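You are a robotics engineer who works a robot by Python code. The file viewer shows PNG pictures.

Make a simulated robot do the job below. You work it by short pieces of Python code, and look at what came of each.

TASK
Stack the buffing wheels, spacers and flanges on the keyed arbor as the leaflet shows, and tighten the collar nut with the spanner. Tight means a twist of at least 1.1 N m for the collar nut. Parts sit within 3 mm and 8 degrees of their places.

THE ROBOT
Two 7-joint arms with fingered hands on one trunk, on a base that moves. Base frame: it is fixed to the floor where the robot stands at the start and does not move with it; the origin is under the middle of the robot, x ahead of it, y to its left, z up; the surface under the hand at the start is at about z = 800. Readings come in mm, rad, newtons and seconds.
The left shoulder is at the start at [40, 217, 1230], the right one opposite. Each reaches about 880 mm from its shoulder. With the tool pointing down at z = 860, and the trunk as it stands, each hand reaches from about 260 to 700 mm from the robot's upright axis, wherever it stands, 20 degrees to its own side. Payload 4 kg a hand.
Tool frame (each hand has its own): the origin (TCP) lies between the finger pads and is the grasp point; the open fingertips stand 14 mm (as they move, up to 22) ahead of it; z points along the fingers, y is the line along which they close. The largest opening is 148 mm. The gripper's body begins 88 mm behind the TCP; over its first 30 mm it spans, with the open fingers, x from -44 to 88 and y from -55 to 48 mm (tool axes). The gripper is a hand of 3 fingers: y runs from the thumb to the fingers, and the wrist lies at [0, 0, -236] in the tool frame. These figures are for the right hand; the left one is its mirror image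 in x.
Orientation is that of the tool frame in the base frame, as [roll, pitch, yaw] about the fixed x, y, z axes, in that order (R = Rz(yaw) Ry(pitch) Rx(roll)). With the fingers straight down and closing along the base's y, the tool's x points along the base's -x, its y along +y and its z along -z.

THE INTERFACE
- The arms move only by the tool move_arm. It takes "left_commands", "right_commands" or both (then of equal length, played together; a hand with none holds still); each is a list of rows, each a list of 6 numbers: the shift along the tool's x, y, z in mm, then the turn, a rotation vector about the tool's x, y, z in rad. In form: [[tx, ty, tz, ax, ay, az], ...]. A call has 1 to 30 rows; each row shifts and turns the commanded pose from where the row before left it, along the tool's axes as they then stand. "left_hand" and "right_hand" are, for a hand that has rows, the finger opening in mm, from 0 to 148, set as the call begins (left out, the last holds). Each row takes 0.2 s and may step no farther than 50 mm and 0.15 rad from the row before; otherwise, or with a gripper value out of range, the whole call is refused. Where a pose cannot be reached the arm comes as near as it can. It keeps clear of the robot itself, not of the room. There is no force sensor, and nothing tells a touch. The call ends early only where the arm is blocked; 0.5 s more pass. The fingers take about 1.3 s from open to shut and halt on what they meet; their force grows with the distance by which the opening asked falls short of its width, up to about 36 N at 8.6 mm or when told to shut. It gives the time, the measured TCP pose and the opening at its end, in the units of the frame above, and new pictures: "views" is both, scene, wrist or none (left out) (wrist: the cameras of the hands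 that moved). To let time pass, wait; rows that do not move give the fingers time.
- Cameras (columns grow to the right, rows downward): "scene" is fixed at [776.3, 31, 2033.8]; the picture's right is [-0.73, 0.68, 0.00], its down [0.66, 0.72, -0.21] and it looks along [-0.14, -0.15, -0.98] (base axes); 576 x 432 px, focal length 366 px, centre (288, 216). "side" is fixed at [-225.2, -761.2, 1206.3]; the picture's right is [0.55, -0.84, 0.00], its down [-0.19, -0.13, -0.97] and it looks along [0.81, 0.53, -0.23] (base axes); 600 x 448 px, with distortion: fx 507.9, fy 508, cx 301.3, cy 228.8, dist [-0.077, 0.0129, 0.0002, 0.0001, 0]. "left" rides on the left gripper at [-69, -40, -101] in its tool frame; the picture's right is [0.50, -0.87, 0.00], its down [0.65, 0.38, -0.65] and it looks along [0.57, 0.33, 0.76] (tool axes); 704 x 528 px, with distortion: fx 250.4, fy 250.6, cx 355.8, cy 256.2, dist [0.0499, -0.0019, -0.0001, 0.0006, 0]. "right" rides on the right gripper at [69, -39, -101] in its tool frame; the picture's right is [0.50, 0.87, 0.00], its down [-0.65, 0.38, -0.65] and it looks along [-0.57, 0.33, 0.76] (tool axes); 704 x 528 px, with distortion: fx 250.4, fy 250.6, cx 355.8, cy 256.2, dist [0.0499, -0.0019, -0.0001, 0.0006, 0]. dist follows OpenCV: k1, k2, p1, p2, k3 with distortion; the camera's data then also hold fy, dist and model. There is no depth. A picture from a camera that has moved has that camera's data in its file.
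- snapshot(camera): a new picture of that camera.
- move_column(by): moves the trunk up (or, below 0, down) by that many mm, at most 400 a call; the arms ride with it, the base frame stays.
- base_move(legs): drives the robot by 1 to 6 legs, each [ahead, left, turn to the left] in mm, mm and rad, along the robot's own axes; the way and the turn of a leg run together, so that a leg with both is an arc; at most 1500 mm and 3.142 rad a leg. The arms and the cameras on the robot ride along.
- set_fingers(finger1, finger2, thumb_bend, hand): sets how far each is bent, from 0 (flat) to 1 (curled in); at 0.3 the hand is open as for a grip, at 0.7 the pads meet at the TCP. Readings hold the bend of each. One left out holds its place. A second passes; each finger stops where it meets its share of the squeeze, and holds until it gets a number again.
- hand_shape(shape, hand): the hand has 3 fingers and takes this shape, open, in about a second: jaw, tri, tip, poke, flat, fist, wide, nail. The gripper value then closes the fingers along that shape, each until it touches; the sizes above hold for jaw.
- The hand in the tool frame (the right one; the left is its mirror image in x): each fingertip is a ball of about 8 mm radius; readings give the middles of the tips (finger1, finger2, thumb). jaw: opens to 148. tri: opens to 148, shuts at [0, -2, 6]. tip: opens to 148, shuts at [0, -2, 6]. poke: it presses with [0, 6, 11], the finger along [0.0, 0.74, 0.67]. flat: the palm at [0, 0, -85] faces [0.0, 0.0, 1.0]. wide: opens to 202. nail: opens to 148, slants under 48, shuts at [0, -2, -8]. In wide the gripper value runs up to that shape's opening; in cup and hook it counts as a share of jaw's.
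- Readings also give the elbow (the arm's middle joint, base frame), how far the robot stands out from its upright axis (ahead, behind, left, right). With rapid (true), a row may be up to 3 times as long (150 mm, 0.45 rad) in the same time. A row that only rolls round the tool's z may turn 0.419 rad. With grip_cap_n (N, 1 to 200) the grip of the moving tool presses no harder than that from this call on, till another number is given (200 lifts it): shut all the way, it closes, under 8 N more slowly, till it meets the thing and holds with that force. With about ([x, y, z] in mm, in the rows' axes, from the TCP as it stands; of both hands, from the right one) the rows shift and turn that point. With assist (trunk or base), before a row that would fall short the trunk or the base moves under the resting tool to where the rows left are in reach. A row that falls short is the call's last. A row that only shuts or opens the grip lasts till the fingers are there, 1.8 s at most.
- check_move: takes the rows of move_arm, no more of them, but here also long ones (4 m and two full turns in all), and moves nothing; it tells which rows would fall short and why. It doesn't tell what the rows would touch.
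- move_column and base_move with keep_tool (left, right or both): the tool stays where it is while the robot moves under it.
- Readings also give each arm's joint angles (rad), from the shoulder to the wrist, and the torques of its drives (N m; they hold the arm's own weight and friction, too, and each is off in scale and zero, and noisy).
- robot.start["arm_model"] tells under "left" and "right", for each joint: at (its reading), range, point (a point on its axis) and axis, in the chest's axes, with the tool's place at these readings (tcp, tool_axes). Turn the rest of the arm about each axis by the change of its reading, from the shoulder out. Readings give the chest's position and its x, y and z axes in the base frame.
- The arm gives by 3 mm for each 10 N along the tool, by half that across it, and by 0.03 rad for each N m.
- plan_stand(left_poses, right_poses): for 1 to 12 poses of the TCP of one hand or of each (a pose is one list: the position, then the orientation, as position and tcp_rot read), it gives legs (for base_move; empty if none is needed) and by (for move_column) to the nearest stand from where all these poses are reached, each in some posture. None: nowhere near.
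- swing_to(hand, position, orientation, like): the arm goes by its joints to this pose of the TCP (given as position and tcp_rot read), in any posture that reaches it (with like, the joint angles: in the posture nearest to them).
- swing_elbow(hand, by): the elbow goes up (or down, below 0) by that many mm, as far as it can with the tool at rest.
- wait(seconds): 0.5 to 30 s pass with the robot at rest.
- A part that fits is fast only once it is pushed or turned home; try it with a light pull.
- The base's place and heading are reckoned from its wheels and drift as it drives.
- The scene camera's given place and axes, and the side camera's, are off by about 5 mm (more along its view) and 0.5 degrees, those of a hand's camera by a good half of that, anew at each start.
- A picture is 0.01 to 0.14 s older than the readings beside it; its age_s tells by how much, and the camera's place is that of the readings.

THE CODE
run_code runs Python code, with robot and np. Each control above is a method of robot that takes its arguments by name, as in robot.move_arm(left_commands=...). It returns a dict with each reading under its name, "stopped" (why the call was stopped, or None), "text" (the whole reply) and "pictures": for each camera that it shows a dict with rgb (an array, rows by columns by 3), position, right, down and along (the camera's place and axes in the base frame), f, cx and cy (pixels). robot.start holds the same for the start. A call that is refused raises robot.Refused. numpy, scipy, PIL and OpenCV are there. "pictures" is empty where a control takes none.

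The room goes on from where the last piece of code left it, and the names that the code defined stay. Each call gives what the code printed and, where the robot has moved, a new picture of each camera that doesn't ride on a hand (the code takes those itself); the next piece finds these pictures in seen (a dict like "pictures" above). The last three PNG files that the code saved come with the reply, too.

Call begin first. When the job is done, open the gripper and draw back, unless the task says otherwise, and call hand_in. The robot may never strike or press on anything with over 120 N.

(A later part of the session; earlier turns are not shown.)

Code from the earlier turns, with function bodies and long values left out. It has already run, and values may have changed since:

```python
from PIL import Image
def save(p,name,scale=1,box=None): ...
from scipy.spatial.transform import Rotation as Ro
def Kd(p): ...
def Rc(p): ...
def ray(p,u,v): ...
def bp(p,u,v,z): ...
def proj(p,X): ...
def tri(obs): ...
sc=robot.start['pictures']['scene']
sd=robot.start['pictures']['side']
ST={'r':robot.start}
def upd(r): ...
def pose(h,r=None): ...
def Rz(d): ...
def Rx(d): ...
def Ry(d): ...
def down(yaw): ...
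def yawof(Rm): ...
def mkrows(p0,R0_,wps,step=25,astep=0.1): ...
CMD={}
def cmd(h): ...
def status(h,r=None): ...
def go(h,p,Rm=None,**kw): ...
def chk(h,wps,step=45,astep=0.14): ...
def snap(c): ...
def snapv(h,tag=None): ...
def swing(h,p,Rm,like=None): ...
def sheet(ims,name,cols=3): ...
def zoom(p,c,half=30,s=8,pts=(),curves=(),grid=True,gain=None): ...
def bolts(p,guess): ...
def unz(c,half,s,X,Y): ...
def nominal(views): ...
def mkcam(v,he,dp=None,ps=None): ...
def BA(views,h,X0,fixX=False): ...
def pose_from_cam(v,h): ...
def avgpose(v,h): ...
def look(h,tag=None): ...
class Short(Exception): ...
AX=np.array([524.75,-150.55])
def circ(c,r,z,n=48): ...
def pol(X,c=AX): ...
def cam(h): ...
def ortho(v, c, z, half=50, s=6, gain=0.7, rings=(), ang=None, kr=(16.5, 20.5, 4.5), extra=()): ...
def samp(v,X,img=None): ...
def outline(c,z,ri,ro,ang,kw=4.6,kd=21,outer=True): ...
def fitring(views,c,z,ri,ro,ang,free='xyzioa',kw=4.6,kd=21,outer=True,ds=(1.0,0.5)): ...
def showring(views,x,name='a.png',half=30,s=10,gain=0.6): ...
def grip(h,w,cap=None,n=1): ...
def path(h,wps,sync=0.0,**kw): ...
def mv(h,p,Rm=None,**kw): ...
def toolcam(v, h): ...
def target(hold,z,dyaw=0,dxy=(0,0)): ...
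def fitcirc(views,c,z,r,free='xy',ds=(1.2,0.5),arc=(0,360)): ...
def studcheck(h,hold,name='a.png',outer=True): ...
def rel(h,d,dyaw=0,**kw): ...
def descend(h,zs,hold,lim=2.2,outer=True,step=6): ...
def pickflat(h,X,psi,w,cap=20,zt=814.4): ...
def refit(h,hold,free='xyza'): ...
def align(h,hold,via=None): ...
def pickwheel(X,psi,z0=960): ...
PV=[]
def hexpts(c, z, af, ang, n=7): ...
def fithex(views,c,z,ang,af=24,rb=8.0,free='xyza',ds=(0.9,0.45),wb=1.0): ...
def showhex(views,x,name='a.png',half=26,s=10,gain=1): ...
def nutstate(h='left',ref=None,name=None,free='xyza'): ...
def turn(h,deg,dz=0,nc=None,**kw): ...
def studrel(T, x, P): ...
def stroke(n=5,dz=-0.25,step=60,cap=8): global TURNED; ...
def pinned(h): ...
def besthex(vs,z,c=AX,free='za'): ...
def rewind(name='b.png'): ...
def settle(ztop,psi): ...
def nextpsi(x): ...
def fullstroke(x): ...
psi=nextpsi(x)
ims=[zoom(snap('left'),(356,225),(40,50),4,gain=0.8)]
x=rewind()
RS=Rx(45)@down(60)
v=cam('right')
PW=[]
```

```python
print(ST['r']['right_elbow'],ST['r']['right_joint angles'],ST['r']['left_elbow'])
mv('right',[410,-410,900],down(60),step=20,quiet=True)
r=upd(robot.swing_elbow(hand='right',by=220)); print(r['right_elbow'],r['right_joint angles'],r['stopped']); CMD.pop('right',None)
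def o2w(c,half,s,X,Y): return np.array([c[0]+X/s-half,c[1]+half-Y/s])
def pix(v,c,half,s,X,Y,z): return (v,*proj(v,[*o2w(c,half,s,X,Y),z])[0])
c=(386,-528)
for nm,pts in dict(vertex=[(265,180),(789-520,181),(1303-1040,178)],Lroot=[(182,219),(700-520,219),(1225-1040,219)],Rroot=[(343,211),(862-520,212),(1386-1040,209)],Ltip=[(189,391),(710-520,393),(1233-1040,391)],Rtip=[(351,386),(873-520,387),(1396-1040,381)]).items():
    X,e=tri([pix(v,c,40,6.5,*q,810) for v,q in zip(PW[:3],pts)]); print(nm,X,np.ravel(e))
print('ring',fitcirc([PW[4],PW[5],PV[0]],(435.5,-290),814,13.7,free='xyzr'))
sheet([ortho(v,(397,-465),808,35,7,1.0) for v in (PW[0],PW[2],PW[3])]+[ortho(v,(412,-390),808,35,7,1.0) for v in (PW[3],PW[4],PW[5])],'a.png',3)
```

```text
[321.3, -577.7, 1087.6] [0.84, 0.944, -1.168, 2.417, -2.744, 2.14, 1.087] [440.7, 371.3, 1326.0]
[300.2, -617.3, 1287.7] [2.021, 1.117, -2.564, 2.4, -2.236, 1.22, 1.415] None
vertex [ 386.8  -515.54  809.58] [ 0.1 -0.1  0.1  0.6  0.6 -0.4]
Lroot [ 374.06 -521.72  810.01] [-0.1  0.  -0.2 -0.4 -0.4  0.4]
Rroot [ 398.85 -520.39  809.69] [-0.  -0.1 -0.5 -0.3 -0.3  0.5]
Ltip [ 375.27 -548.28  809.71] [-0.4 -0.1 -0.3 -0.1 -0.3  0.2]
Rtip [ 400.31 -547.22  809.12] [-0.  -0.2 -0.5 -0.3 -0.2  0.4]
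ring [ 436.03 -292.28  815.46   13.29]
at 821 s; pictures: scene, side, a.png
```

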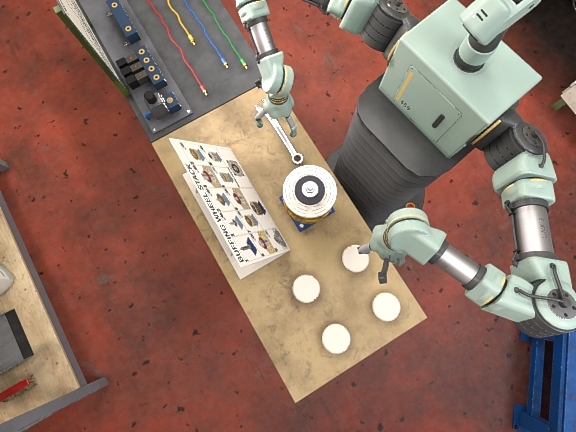

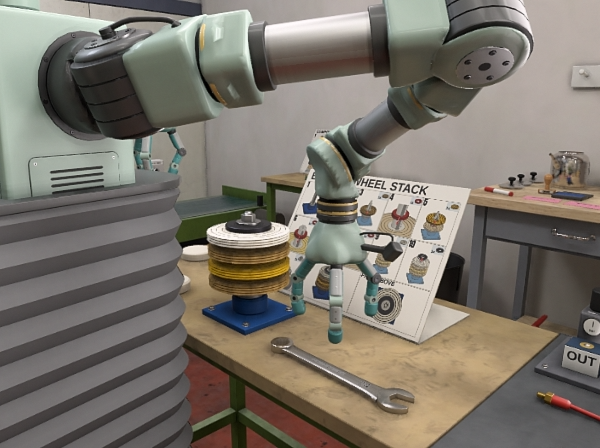

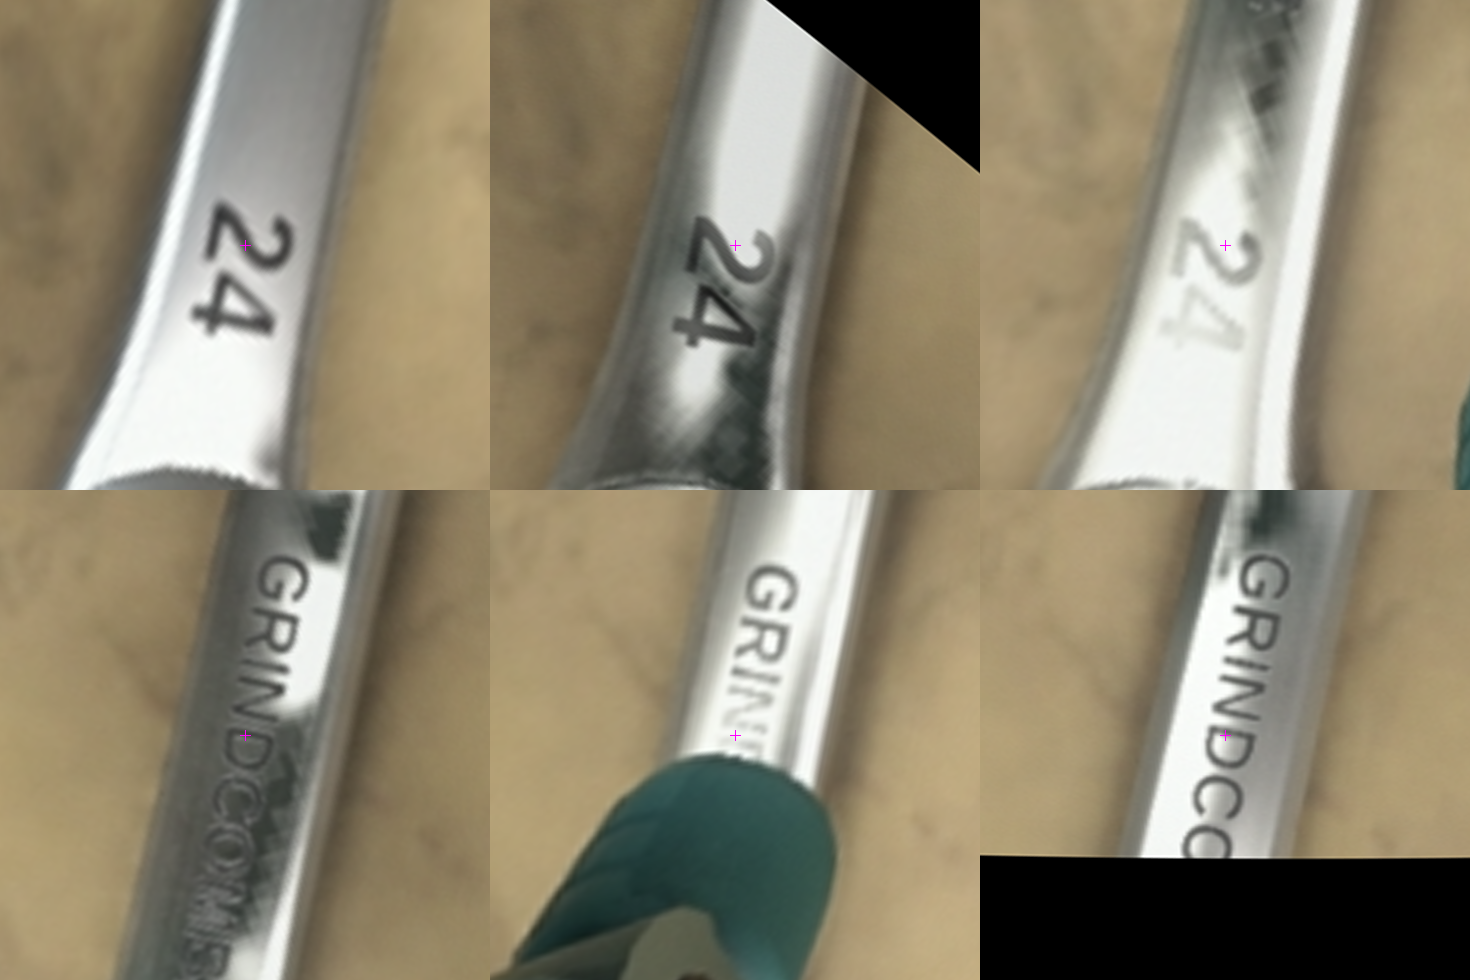

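```python
SP0=dict(c=np.array([387.2,-529.8]),jaw=-87.1,ring=np.array([436,-292.3]),grip=np.array([408.6,-418.0]),psi=257.9)
grip('right',84)
path('right',[([408.6,-418,880],down(160)),([408.6,-418,880],down(257.9))],astep=0.14,sync=0.5)
mv('right',[408.6,-418,835],down(257.9),step=15)
v=cam('right'); ortho(v,(408.6,-418),809,70,5,1.0,extra=[(408.6+np.cos(np.radians(77.9))*t+10.5*s_*np.sin(np.radians(77.9)),-418+np.sin(np.radians(77.9))*t-10.5*s_*np.cos(np.radians(77.9))) for t in range(-60,61,10) for s_ in(-1,1)]).save('b.png')
go('right',[408.6,-418,813.3],down(257.9),step=5)
grip('right',0,cap=30); upd(robot.wait(seconds=0.7)); print(ST['r']['right_fingertips'],ST['r']['right_position'])
a=snap('right')
rel('right',[0,0,16],step=4)
print(ST['r']['right_fingertips'],ST['r']['right_grip_width'],ST['r']['right_joint torques'],ST['r']['right_elbow'])
b=snap('right'); sheet([Image.fromarray(q['rgb']) for q in (a,b)],'a.png',2)
```

```text
grip 84 -> 85.0 [[42.5, 25.2, 5.9], [-42.7, 24.9, 5.7], [-0.3, -50.5, 6.4]] [0.47, 0.47, 0.47] None
right t=827.4 p=[ 407.  -418.3  880. ] yaw=-102.0 tilt=0.4 w=85.0 q=[1.737, 1.241, -2.241, 2.372, -2.321, 1.403, -2.199] stop=None
   err [-1.6 -0.3  0. ] [-0.32  0.16  0.08]
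right t=828.8 p=[ 407.7 -418.1  833.7] yaw=-102.1 tilt=0.1 w=85.0 q=[1.607, 1.204, -2.244, 2.313, -2.393, 1.302, -2.129] stop=None
   err [-0.9 -0.1 -1.3] [0.13 0.07 0.02]
right t=830.6 p=[ 406.8 -418.7  814.8] yaw=-102.1 tilt=0.1 w=84.8 q=[1.517, 1.196, -2.199, 2.278, -2.428, 1.278, -2.121] stop=None
   err [-1.8 -0.7  1.5] [ 0.1  -0.06  0.02]
grip 0 -> 31.2 [[22.0, 12.6, 6.9], [-20.8, 13.8, 6.3], [0.5, -24.3, 5.8]] [0.6, 0.61, 0.62] None
[[21.8, 13.3, 6.1], [-18.9, 13.3, 6.8], [0.3, -25.6, 8.3]] [409.4, -419.6, 816.8]
right t=835.4 p=[ 407.4 -418.2  829.6] yaw=-102.1 tilt=0.1 w=10.2 q=[1.553, 1.213, -2.192, 2.307, -2.407, 1.316, -2.143] stop=None
   err [-1.2 -0.2  0.3] [0.13 0.07 0.02]
[[13.5, 8.3, 6.3], [-6.8, 2.7, 4.6], [-0.2, -15.1, 6.2]] 10.2 [11.57, 1.21, 4.28, 2.33, -0.03, 0.23, -0.03] [278.5, -629.7, 1201.1]
at 836 s; pictures: scene, side, b.png, a.png
```

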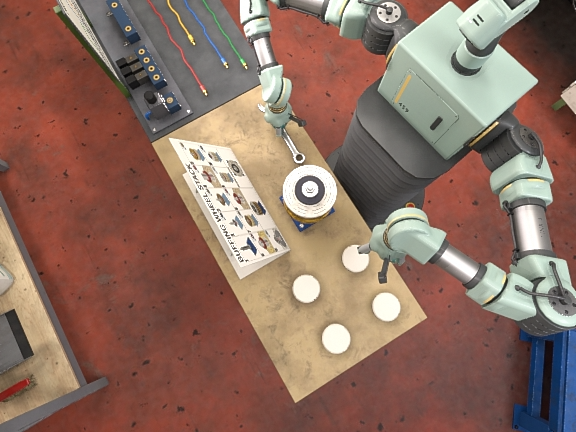

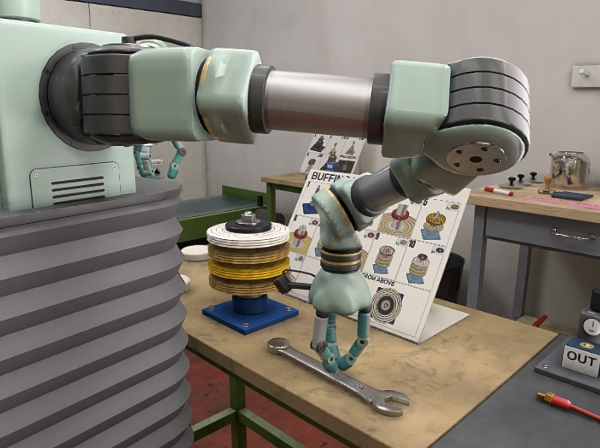

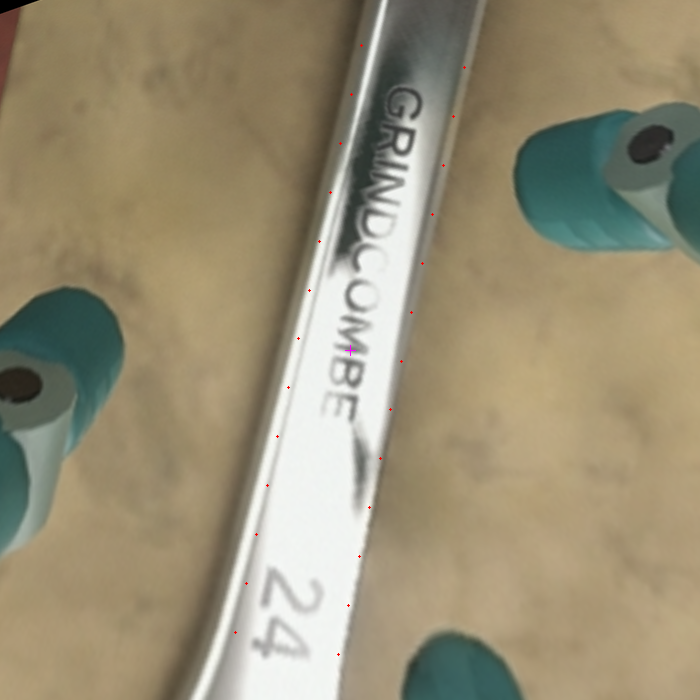

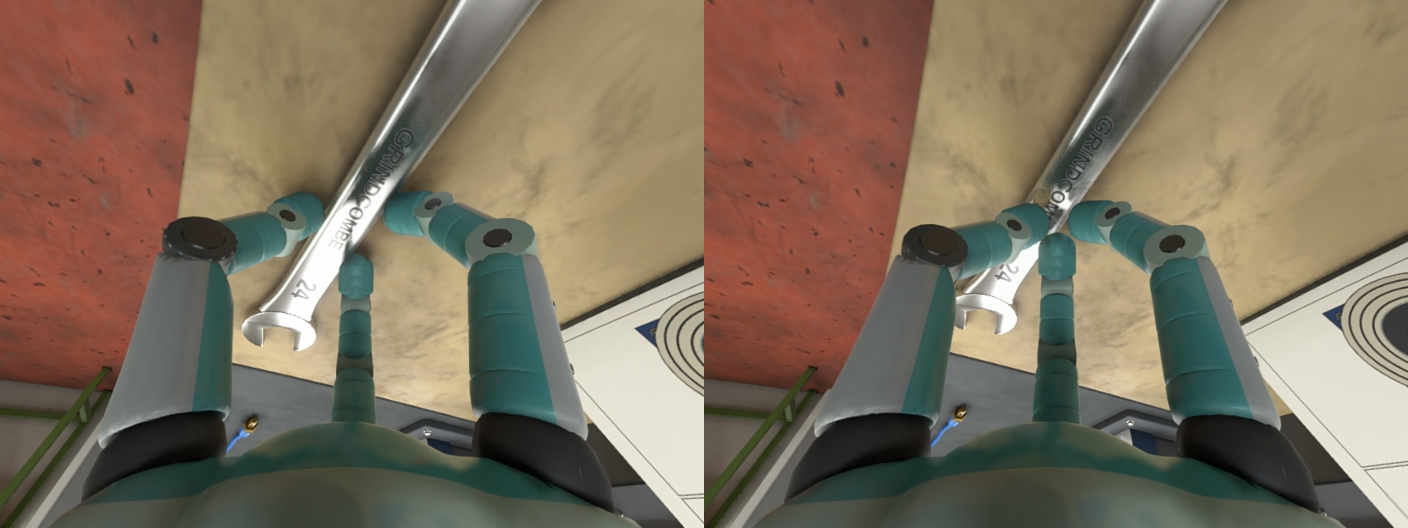

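```python
rel('right',[0,0,25],step=10,quiet=True)
r=upd(robot.hand_shape(shape='nail',hand='right'))
ims=[]
for w in (84,60,48,40,32,22,10):
    grip('right',w); upd(robot.wait(seconds=0.5)); print('    ',ST['r']['right_grip_width'],ST['r']['right_fingertips'])
    if w in (48,32,22,10): ims.append(zoom(snap('right'),(354,235),(100,70),4,grid=False))
sheet(ims,'a.png',2)
grip('right',84)
v=cam('right'); ortho(v,(408.6,-418),809,130,3,1.0,extra=[(408.6+np.cos(np.radians(77.9))*t+10.5*s_*np.sin(np.radians(77.9)),-418+np.sin(np.radians(77.9))*t-10.5*s_*np.cos(np.radians(77.9))) for t in range(-60,61,10) for s_ in(-1,1)]).save('b.png')
```

```text
grip 84 -> 83.1 [[43.0, 25.2, 5.9], [-43.7, 23.4, 5.9], [-0.4, -49.7, 5.8]] [0.48, 0.48, 0.47] None
     83.3 [[43.0, 25.2, 5.9], [-43.3, 24.6, 5.1], [-0.4, -49.7, 5.8]]
grip 60 -> 58.0 [[32.5, 19.5, -1.3], [-31.5, 19.0, -0.8], [-0.4, -37.7, -0.8]] [0.55, 0.56, 0.47] None
     59.6 [[32.5, 19.5, -1.3], [-31.5, 19.0, -0.8], [-0.4, -37.7, -0.8]]
grip 48 -> 48.3 [[26.7, 15.4, -8.1], [-27.9, 16.1, -8.0], [0.5, -33.2, -6.2]] [0.61, 0.61, 0.49] None
     48.8 [[28.5, 16.1, -8.1], [-28.6, 16.4, -7.8], [0.5, -32.0, -8.3]]
grip 40 -> 37.4 [[22.8, 14.3, -7.8], [-22.5, 14.2, -8.0], [-0.3, -28.6, -7.3]] [0.64, 0.64, 0.52] None
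     37.9 [[22.8, 14.3, -7.8], [-24.1, 13.7, -7.5], [-0.3, -28.6, -7.3]]
grip 32 -> 27.2 [[14.4, 8.1, -11.0], [-15.3, 8.8, -11.2], [-0.3, -21.3, -10.7]] [0.71, 0.71, 0.56] None
     30.8 [[20.7, 12.3, -8.1], [-21.1, 12.0, -8.8], [0.6, -24.1, -8.5]]
grip 22 -> 20.3 [[14.7, 8.1, -9.3], [-14.0, 9.1, -8.4], [0.4, -19.4, -7.6]] [0.7, 0.7, 0.57] None
     21.0 [[16.0, 10.1, -8.1], [-16.5, 8.8, -7.7], [0.4, -19.4, -7.6]]
grip 10 -> 8.8 [[7.6, 4.9, -11.6], [-7.0, 3.3, -11.5], [0.1, -10.1, -9.6]] [0.75, 0.75, 0.62] None
     10.0 [[11.0, 5.6, -7.5], [-10.7, 7.0, -7.6], [-0.2, -13.2, -8.5]]
grip 84 -> 84.3 [[43.8, 24.6, 5.9], [-42.9, 24.8, 4.0], [0.1, -50.6, 6.1]] [0.47, 0.48, 0.47] None
at 852 s; pictures: scene, side, a.png, b.png
```

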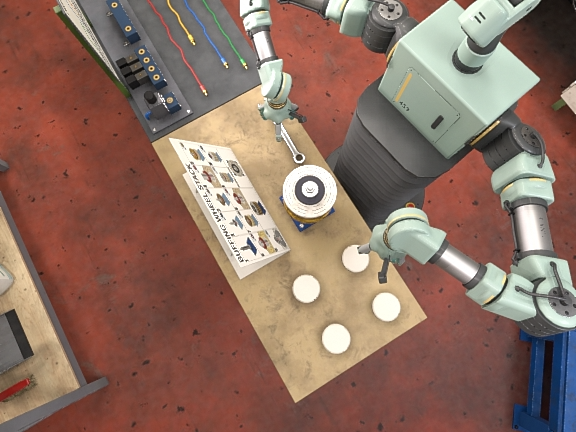

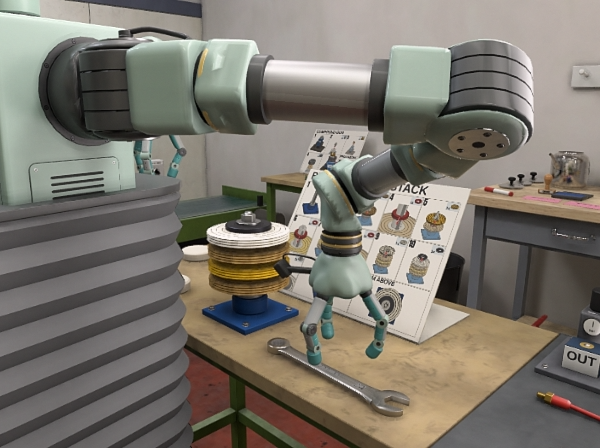

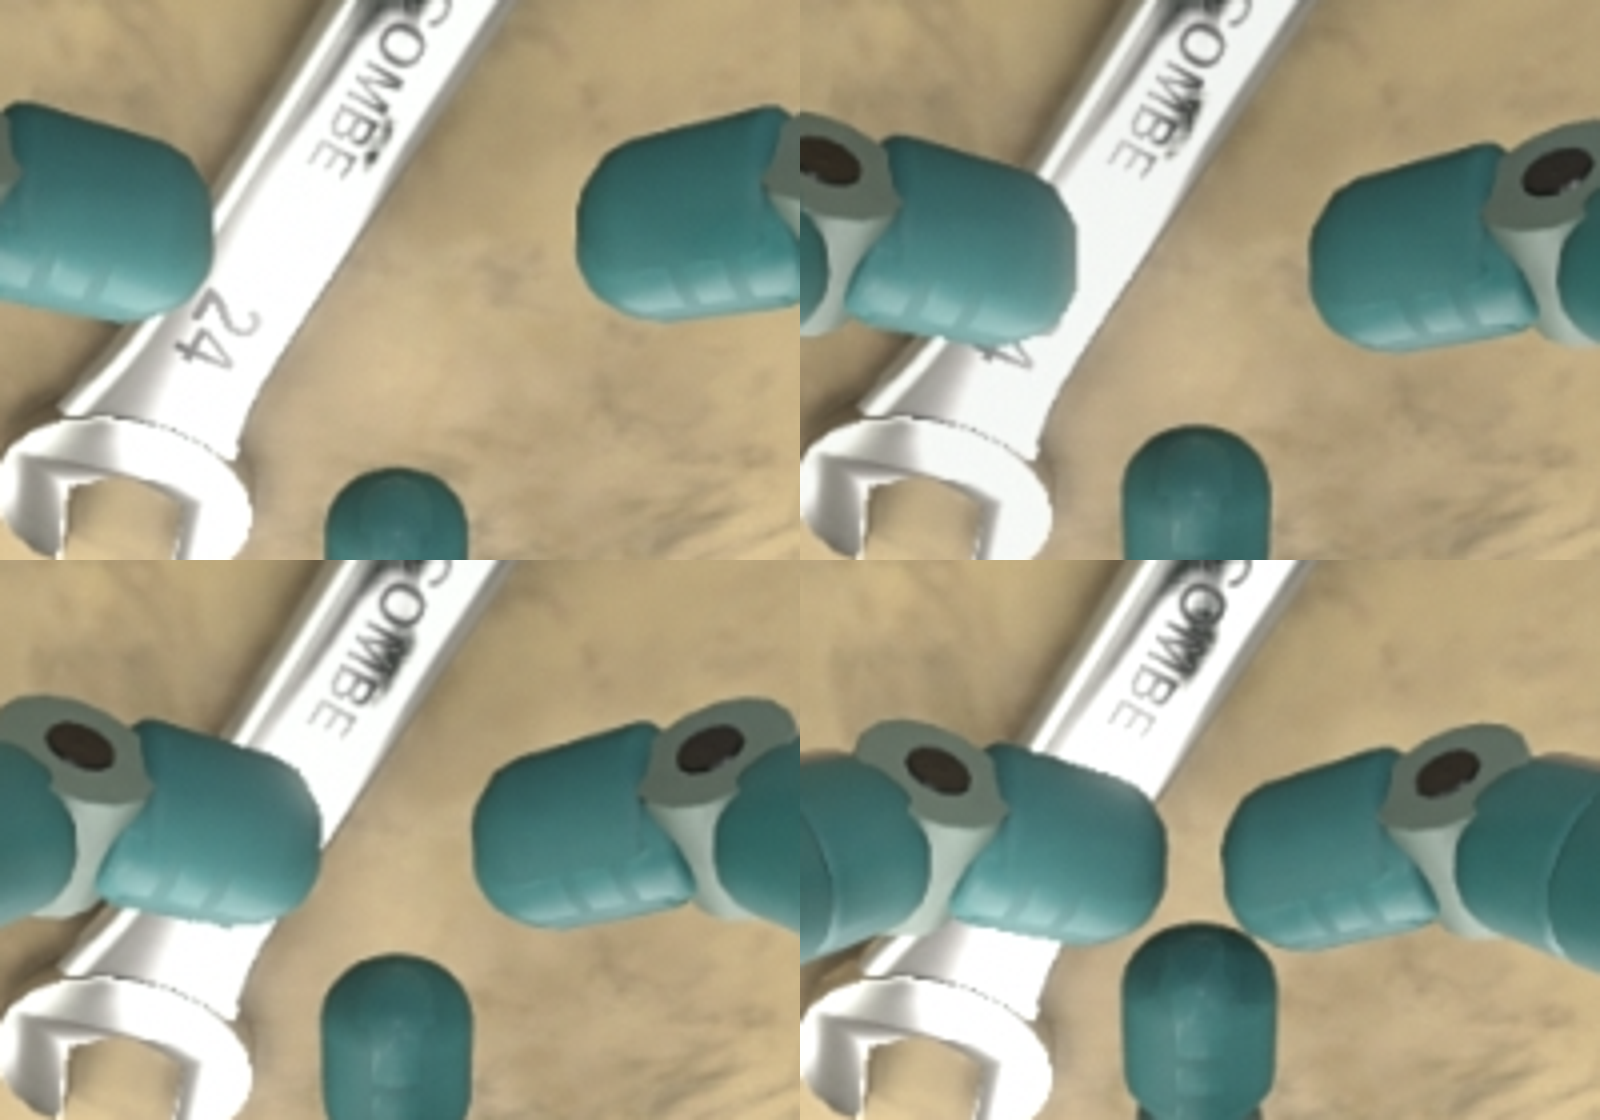

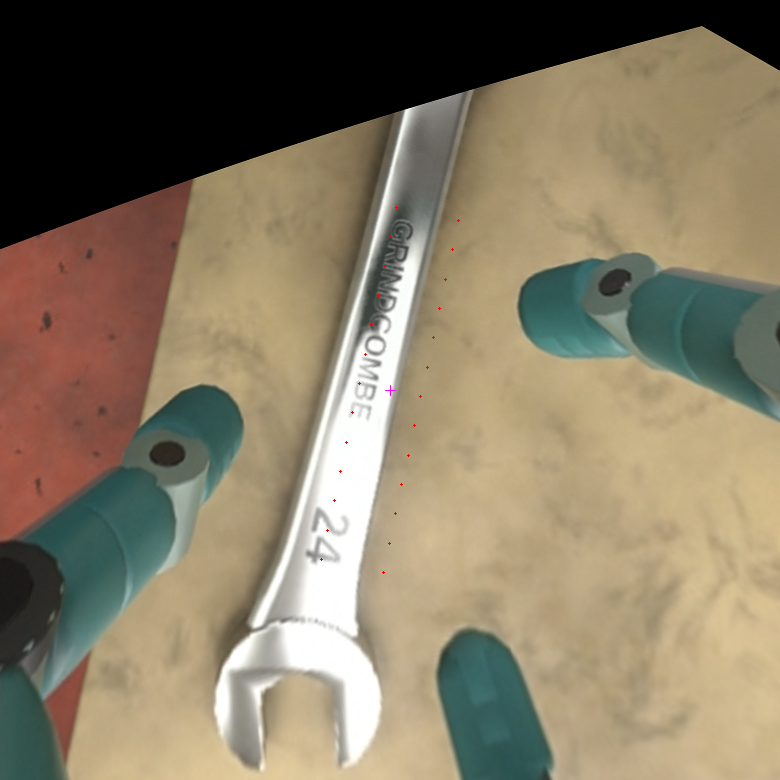

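```python
grip('right',48); upd(robot.wait(seconds=0.5))
mv('right',[409.5,-416.6,835],down(256.3),step=10)
mv('right',[409.5,-416.6,818],down(256.3),step=6)
v=look('right'); T=toolcam(v,'right'); P=v['pose'][0]
ortho(T,(0,-8),809.5-P[2],50,7,1.0,extra=[(t,-8+s_*11) for t in range(-45,46,5) for s_ in(-1,1)]).save('b.png')
for z in (810,807,805,803,801.5,800,798.5):
    p,Rm=cmd('right'); r=go('right',[p[0],p[1],z],Rm,step=4,quiet=True); print(z,r['right_position'],r['right_joint torques'],r['right_fingertips'])
    if r['right_position'][2]-z>1.8: break
zoom(snap('right'),(354,235),(110,90),5,grid=False).save('a.png')
```

```text
grip 48 -> 48.5 [[27.3, 16.2, -8.9], [-27.1, 16.6, -8.2], [0.1, -32.1, -8.5]] [0.61, 0.61, 0.49] None
right t=855.0 p=[ 409.2 -416.6  835.5] yaw=-103.9 tilt=0.2 w=48.5 q=[1.55, 1.206, -2.189, 2.306, -2.414, 1.319, -2.105] stop=None
   err [-0.3  0.   0.5] [-0.23  0.02 -0.21]
right t=856.2 p=[ 410.1 -418.7  818. ] yaw=-104.0 tilt=0.2 w=48.5 q=[1.499, 1.185, -2.19, 2.272, -2.44, 1.279, -2.077] stop=None
   err [ 0.6 -2.1 -0. ] [-0.23  0.02 -0.27]
810 [409.2, -415.3, 810.5] [11.42, 1.98, 3.51, 2.3, -0.22, 0.06, 0.04] [[28.9, 16.6, -8.6], [-27.1, 16.6, -8.2], [0.1, -32.1, -8.5]]
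807 [408.6, -417.0, 807.1] [11.5, 1.77, 3.38, 2.32, -0.21, 0.1, 0.01] [[28.9, 16.6, -8.6], [-27.1, 16.6, -8.2], [0.1, -32.1, -8.5]]
805 [410.4, -416.5, 804.7] [12.14, 2.55, 3.8, 2.55, -0.07, 0.2, -0.03] [[28.9, 16.6, -8.6], [-27.1, 16.6, -8.2], [0.1, -32.1, -8.5]]
803 [408.3, -416.8, 801.9] [11.12, 1.61, 4.1, 2.13, -0.14, 0.06, 0.06] [[28.9, 16.6, -8.6], [-27.1, 16.6, -8.2], [0.1, -32.1, -8.5]]
801.5 [408.4, -418.5, 801.3] [11.32, 2.0, 4.01, 2.36, -0.1, 0.18, 0.03] [[28.9, 16.6, -8.6], [-27.1, 16.6, -8.2], [0.1, -32.1, -8.5]]
800 [410.6, -416.6, 799.3] [11.34, 2.0, 3.83, 1.97, -0.08, 0.07, -0.04] [[28.9, 16.6, -8.6], [-27.1, 16.6, -8.2], [0.1, -32.1, -8.5]]
798.5 [410.7, -416.6, 799.1] [10.99, 1.7, 3.66, 1.91, -0.22, -0.08, 0.07] [[28.9, 16.6, -8.6], [-27.1, 16.6, -8.2], [0.1, -32.1, -8.5]]
at 862 s; pictures: scene, side, b.png, a.png
```

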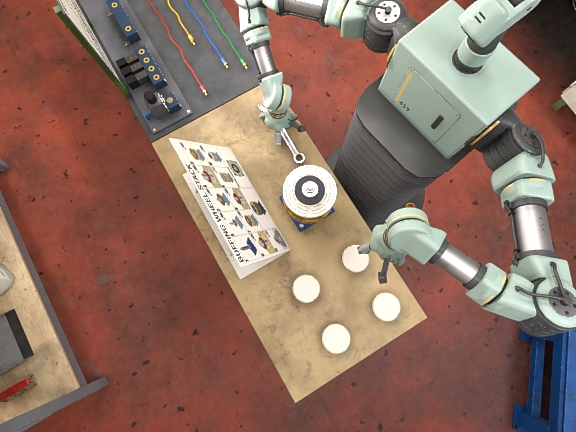

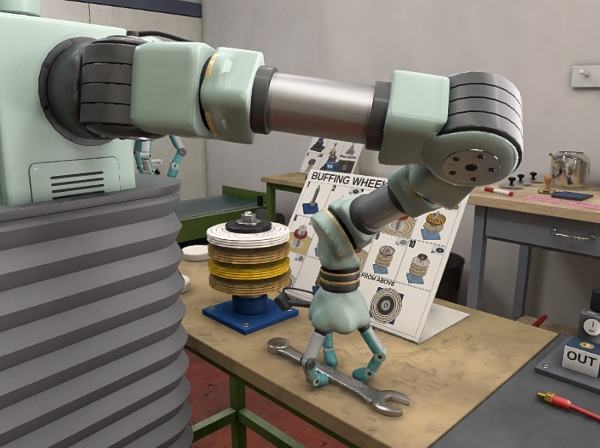

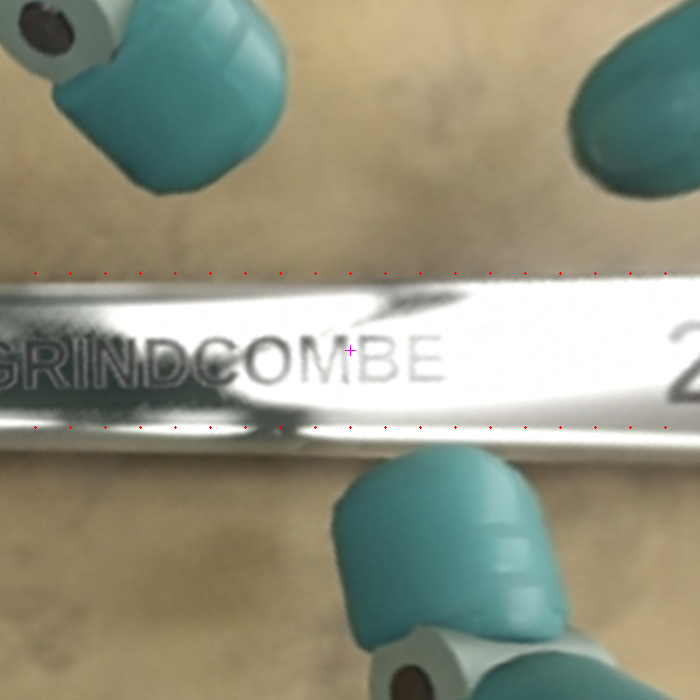

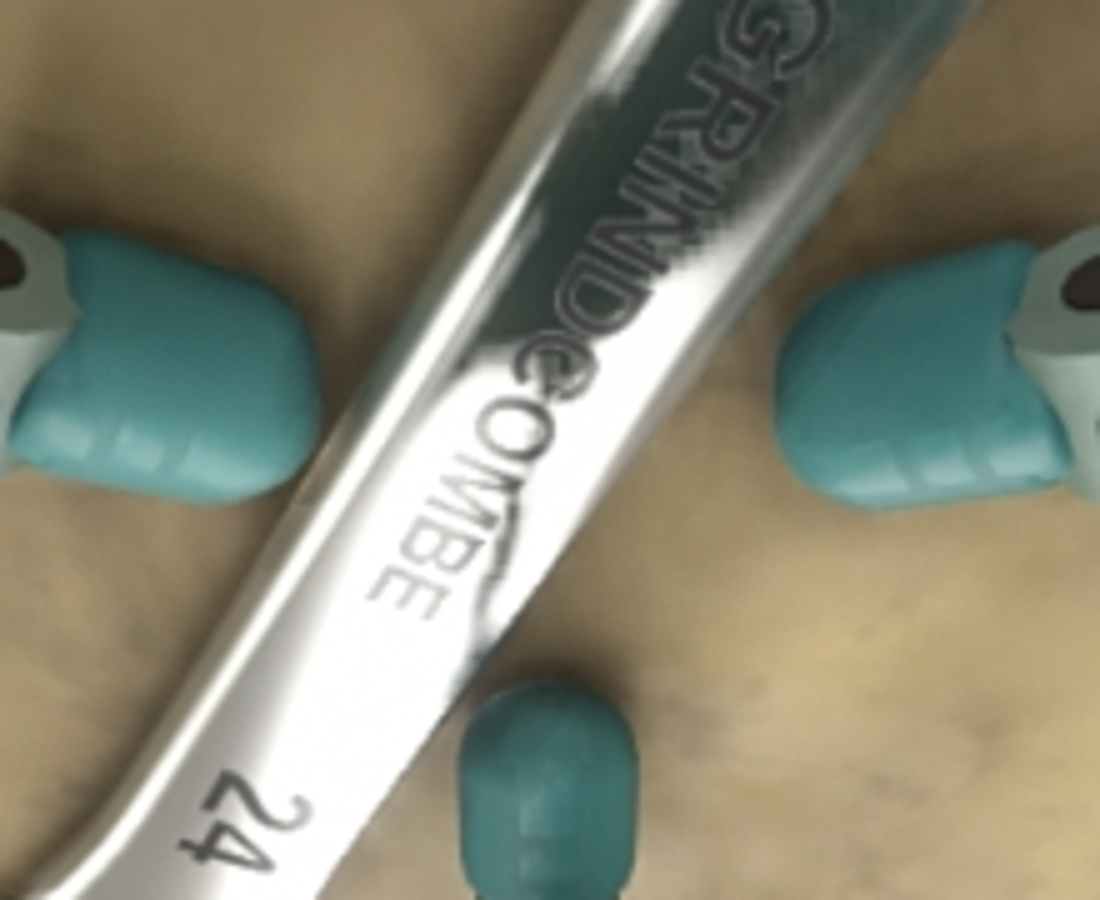

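```python
for z in (797,795.5,794):
    p,Rm=cmd('right'); r=go('right',[p[0],p[1],z],Rm,step=4,quiet=True); print(z,r['right_position'],r['right_joint torques'],r['right_fingertips'])
    if r['right_position'][2]-z>1.3: break
ims=[]
grip('right',0,cap=5); r=upd(robot.wait(seconds=1)); print(r['right_position'],r['right_grip_width'],r['right_fingertips'])
ims.append(zoom(snap('right'),(334,255),(130,120),3,grid=False))
grip('right',0,cap=12); r=upd(robot.wait(seconds=0.5)); print(r['right_position'],r['right_grip_width'],r['right_fingertips'])
rel('right',[0,0,12],step=4,tol=8); r=upd(robot.wait(seconds=0.5)); print(r['right_position'],r['right_grip_width'],r['right_fingertips'],r['right_joint torques'])
ims.append(zoom(snap('right'),(334,255),(130,120),3,grid=False))
sheet(ims,'a.png',2); zoom(snap('side'),(340,375),(90,55),8,grid=False).save('b.png')
```

```text
797 [410.6, -416.6, 798.9] [9.9, 2.96, 2.87, 2.15, -0.16, 0.0, -0.02] [[28.9, 16.6, -8.6], [-27.5, 15.9, -9.8], [0.1, -32.1, -8.5]]
grip 0 -> 40.7 [[21.2, 11.9, -8.3], [-21.0, 12.0, -8.0], [0.3, -31.3, -8.2]] [0.66, 0.66, 0.5] None
[411.0, -416.3, 800.4] 31.6 [[13.7, 8.5, -8.2], [-10.8, 6.6, -7.8], [0.1, -31.6, -7.8]]
grip 0 -> 29.1 [[12.7, 7.4, -10.5], [-6.2, 6.5, -8.4], [0.0, -32.2, -9.3]] [0.73, 0.75, 0.48] None
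[408.6, -417.7, 798.5] 28.8 [[9.7, 5.7, -11.0], [-4.2, 6.0, -9.7], [-0.1, -30.5, -9.3]]
right t=866.4 p=[ 409.2 -417.4  808.2] yaw=-103.9 tilt=0.2 w=28.4 q=[1.466, 1.175, -2.187, 2.253, -2.457, 1.258, -2.063] stop=None
   err [-0.54  0.04 -0.8 ] [-0.07 -0.18 -0.05]
[409.2, -417.4, 808.3] 27.7 [[9.2, 4.0, -11.1], [-3.0, 4.4, -10.5], [-0.3, -30.0, -8.0]] [12.45, 2.08, 4.65, 3.05, 0.04, 0.18, -0.08]
at 867 s; pictures: scene, side, a.png, b.png
```

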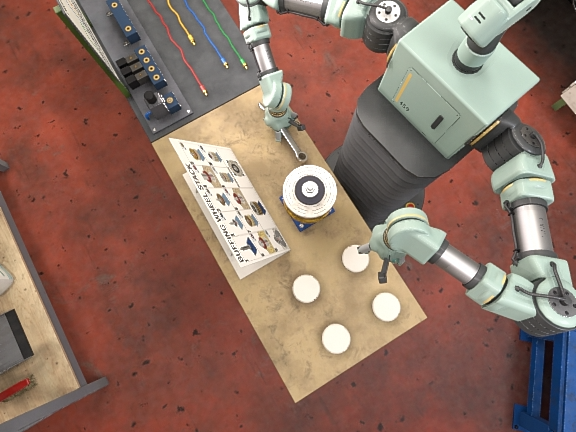

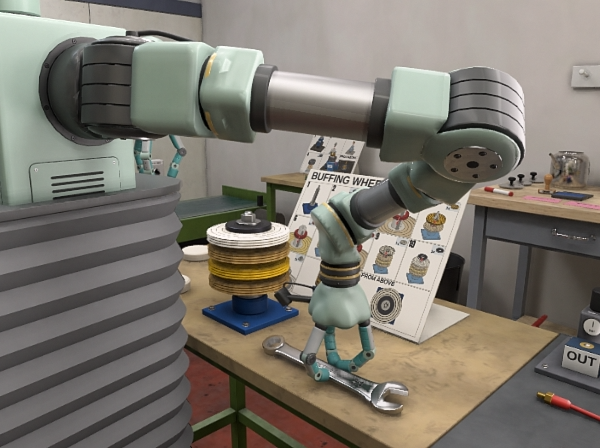

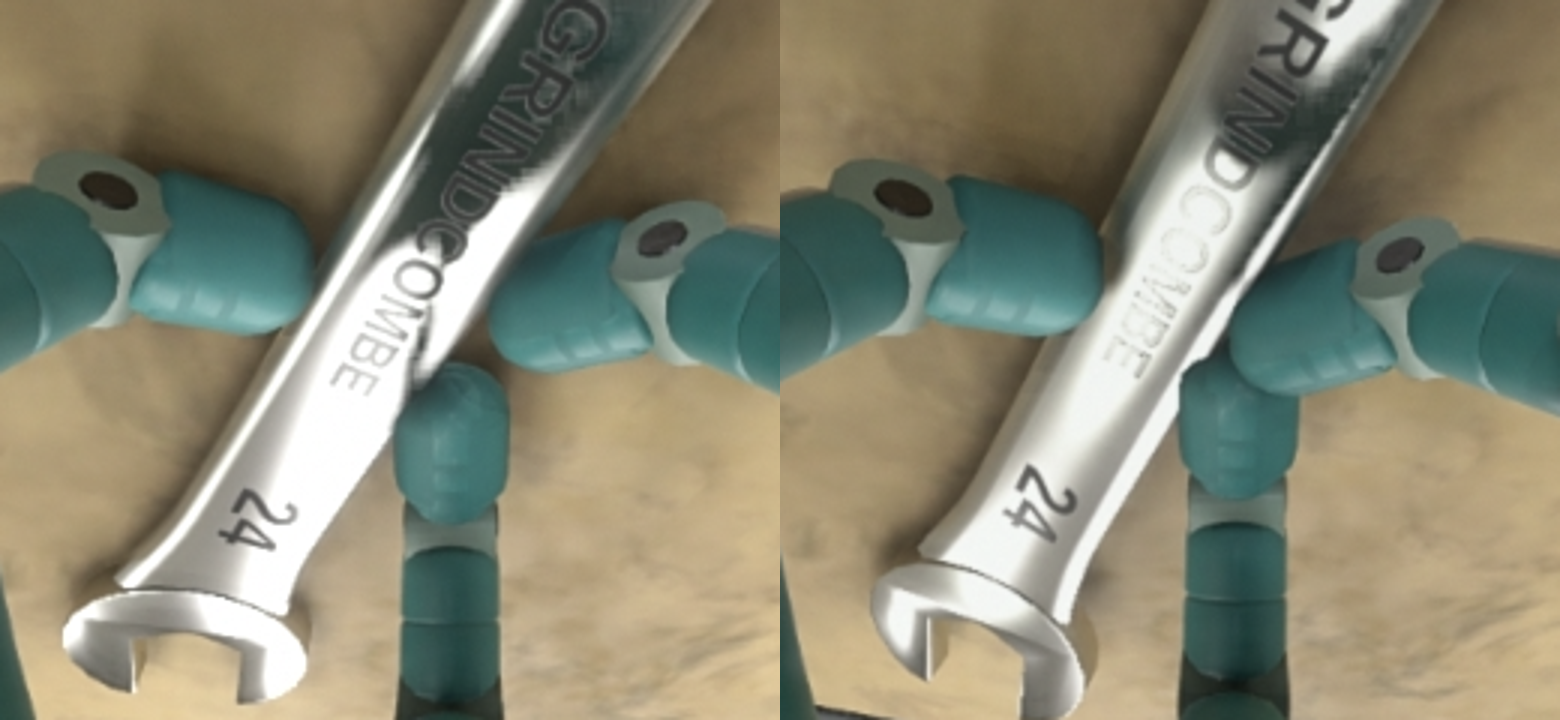

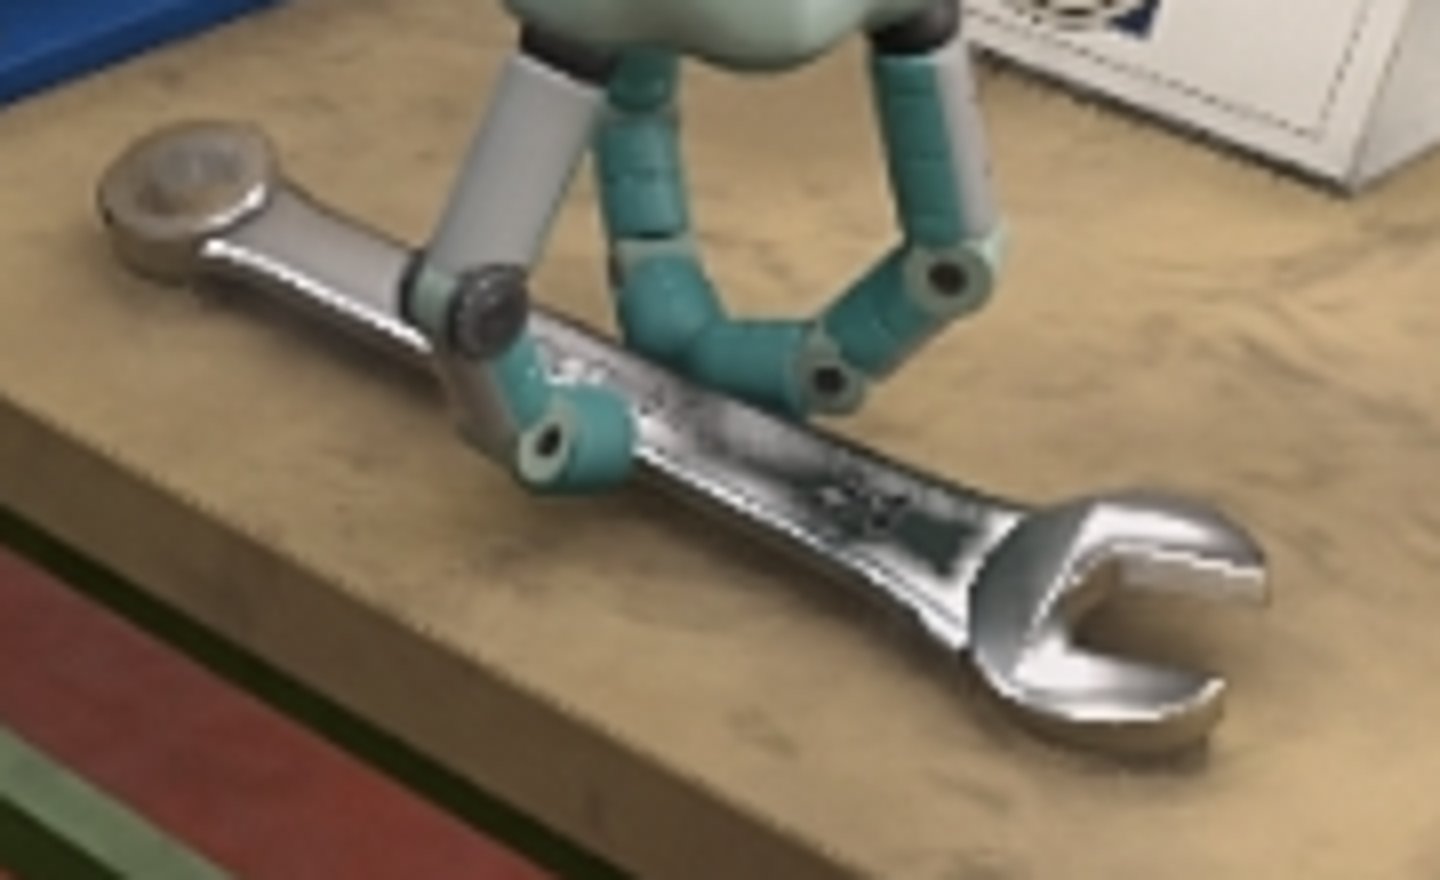

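```python
rel('right',[0,0,16],step=4); r=upd(robot.wait(seconds=0.7)); print(r['right_grip_width'],r['right_fingertips'])
a=snap('scene'); b=snap('side'); c=snap('right')
sheet([zoom(sc,(282,134),(42,42),8),zoom(a,(282,134),(42,42),8)],'a.png',2)
sheet([zoom(sd,(342,365),(85,55),6),zoom(b,(342,365),(85,55),6)],'b.png',1)
save(c,'c.png',1.3)
```

```text
right t=868.1 p=[ 410.2 -417.9  825.3] yaw=-104.0 tilt=0.3 w=27.7 q=[1.51, 1.196, -2.178, 2.283, -2.431, 1.299, -2.093] stop=None
   err [ 0.46 -0.46  0.3 ] [-0.08 -0.24 -0.16]
27.7 [[9.2, 4.0, -11.1], [-3.0, 3.0, -9.9], [-0.3, -30.0, -8.0]]
at 869 s; pictures: scene, side, a.png, b.png, c.png
```

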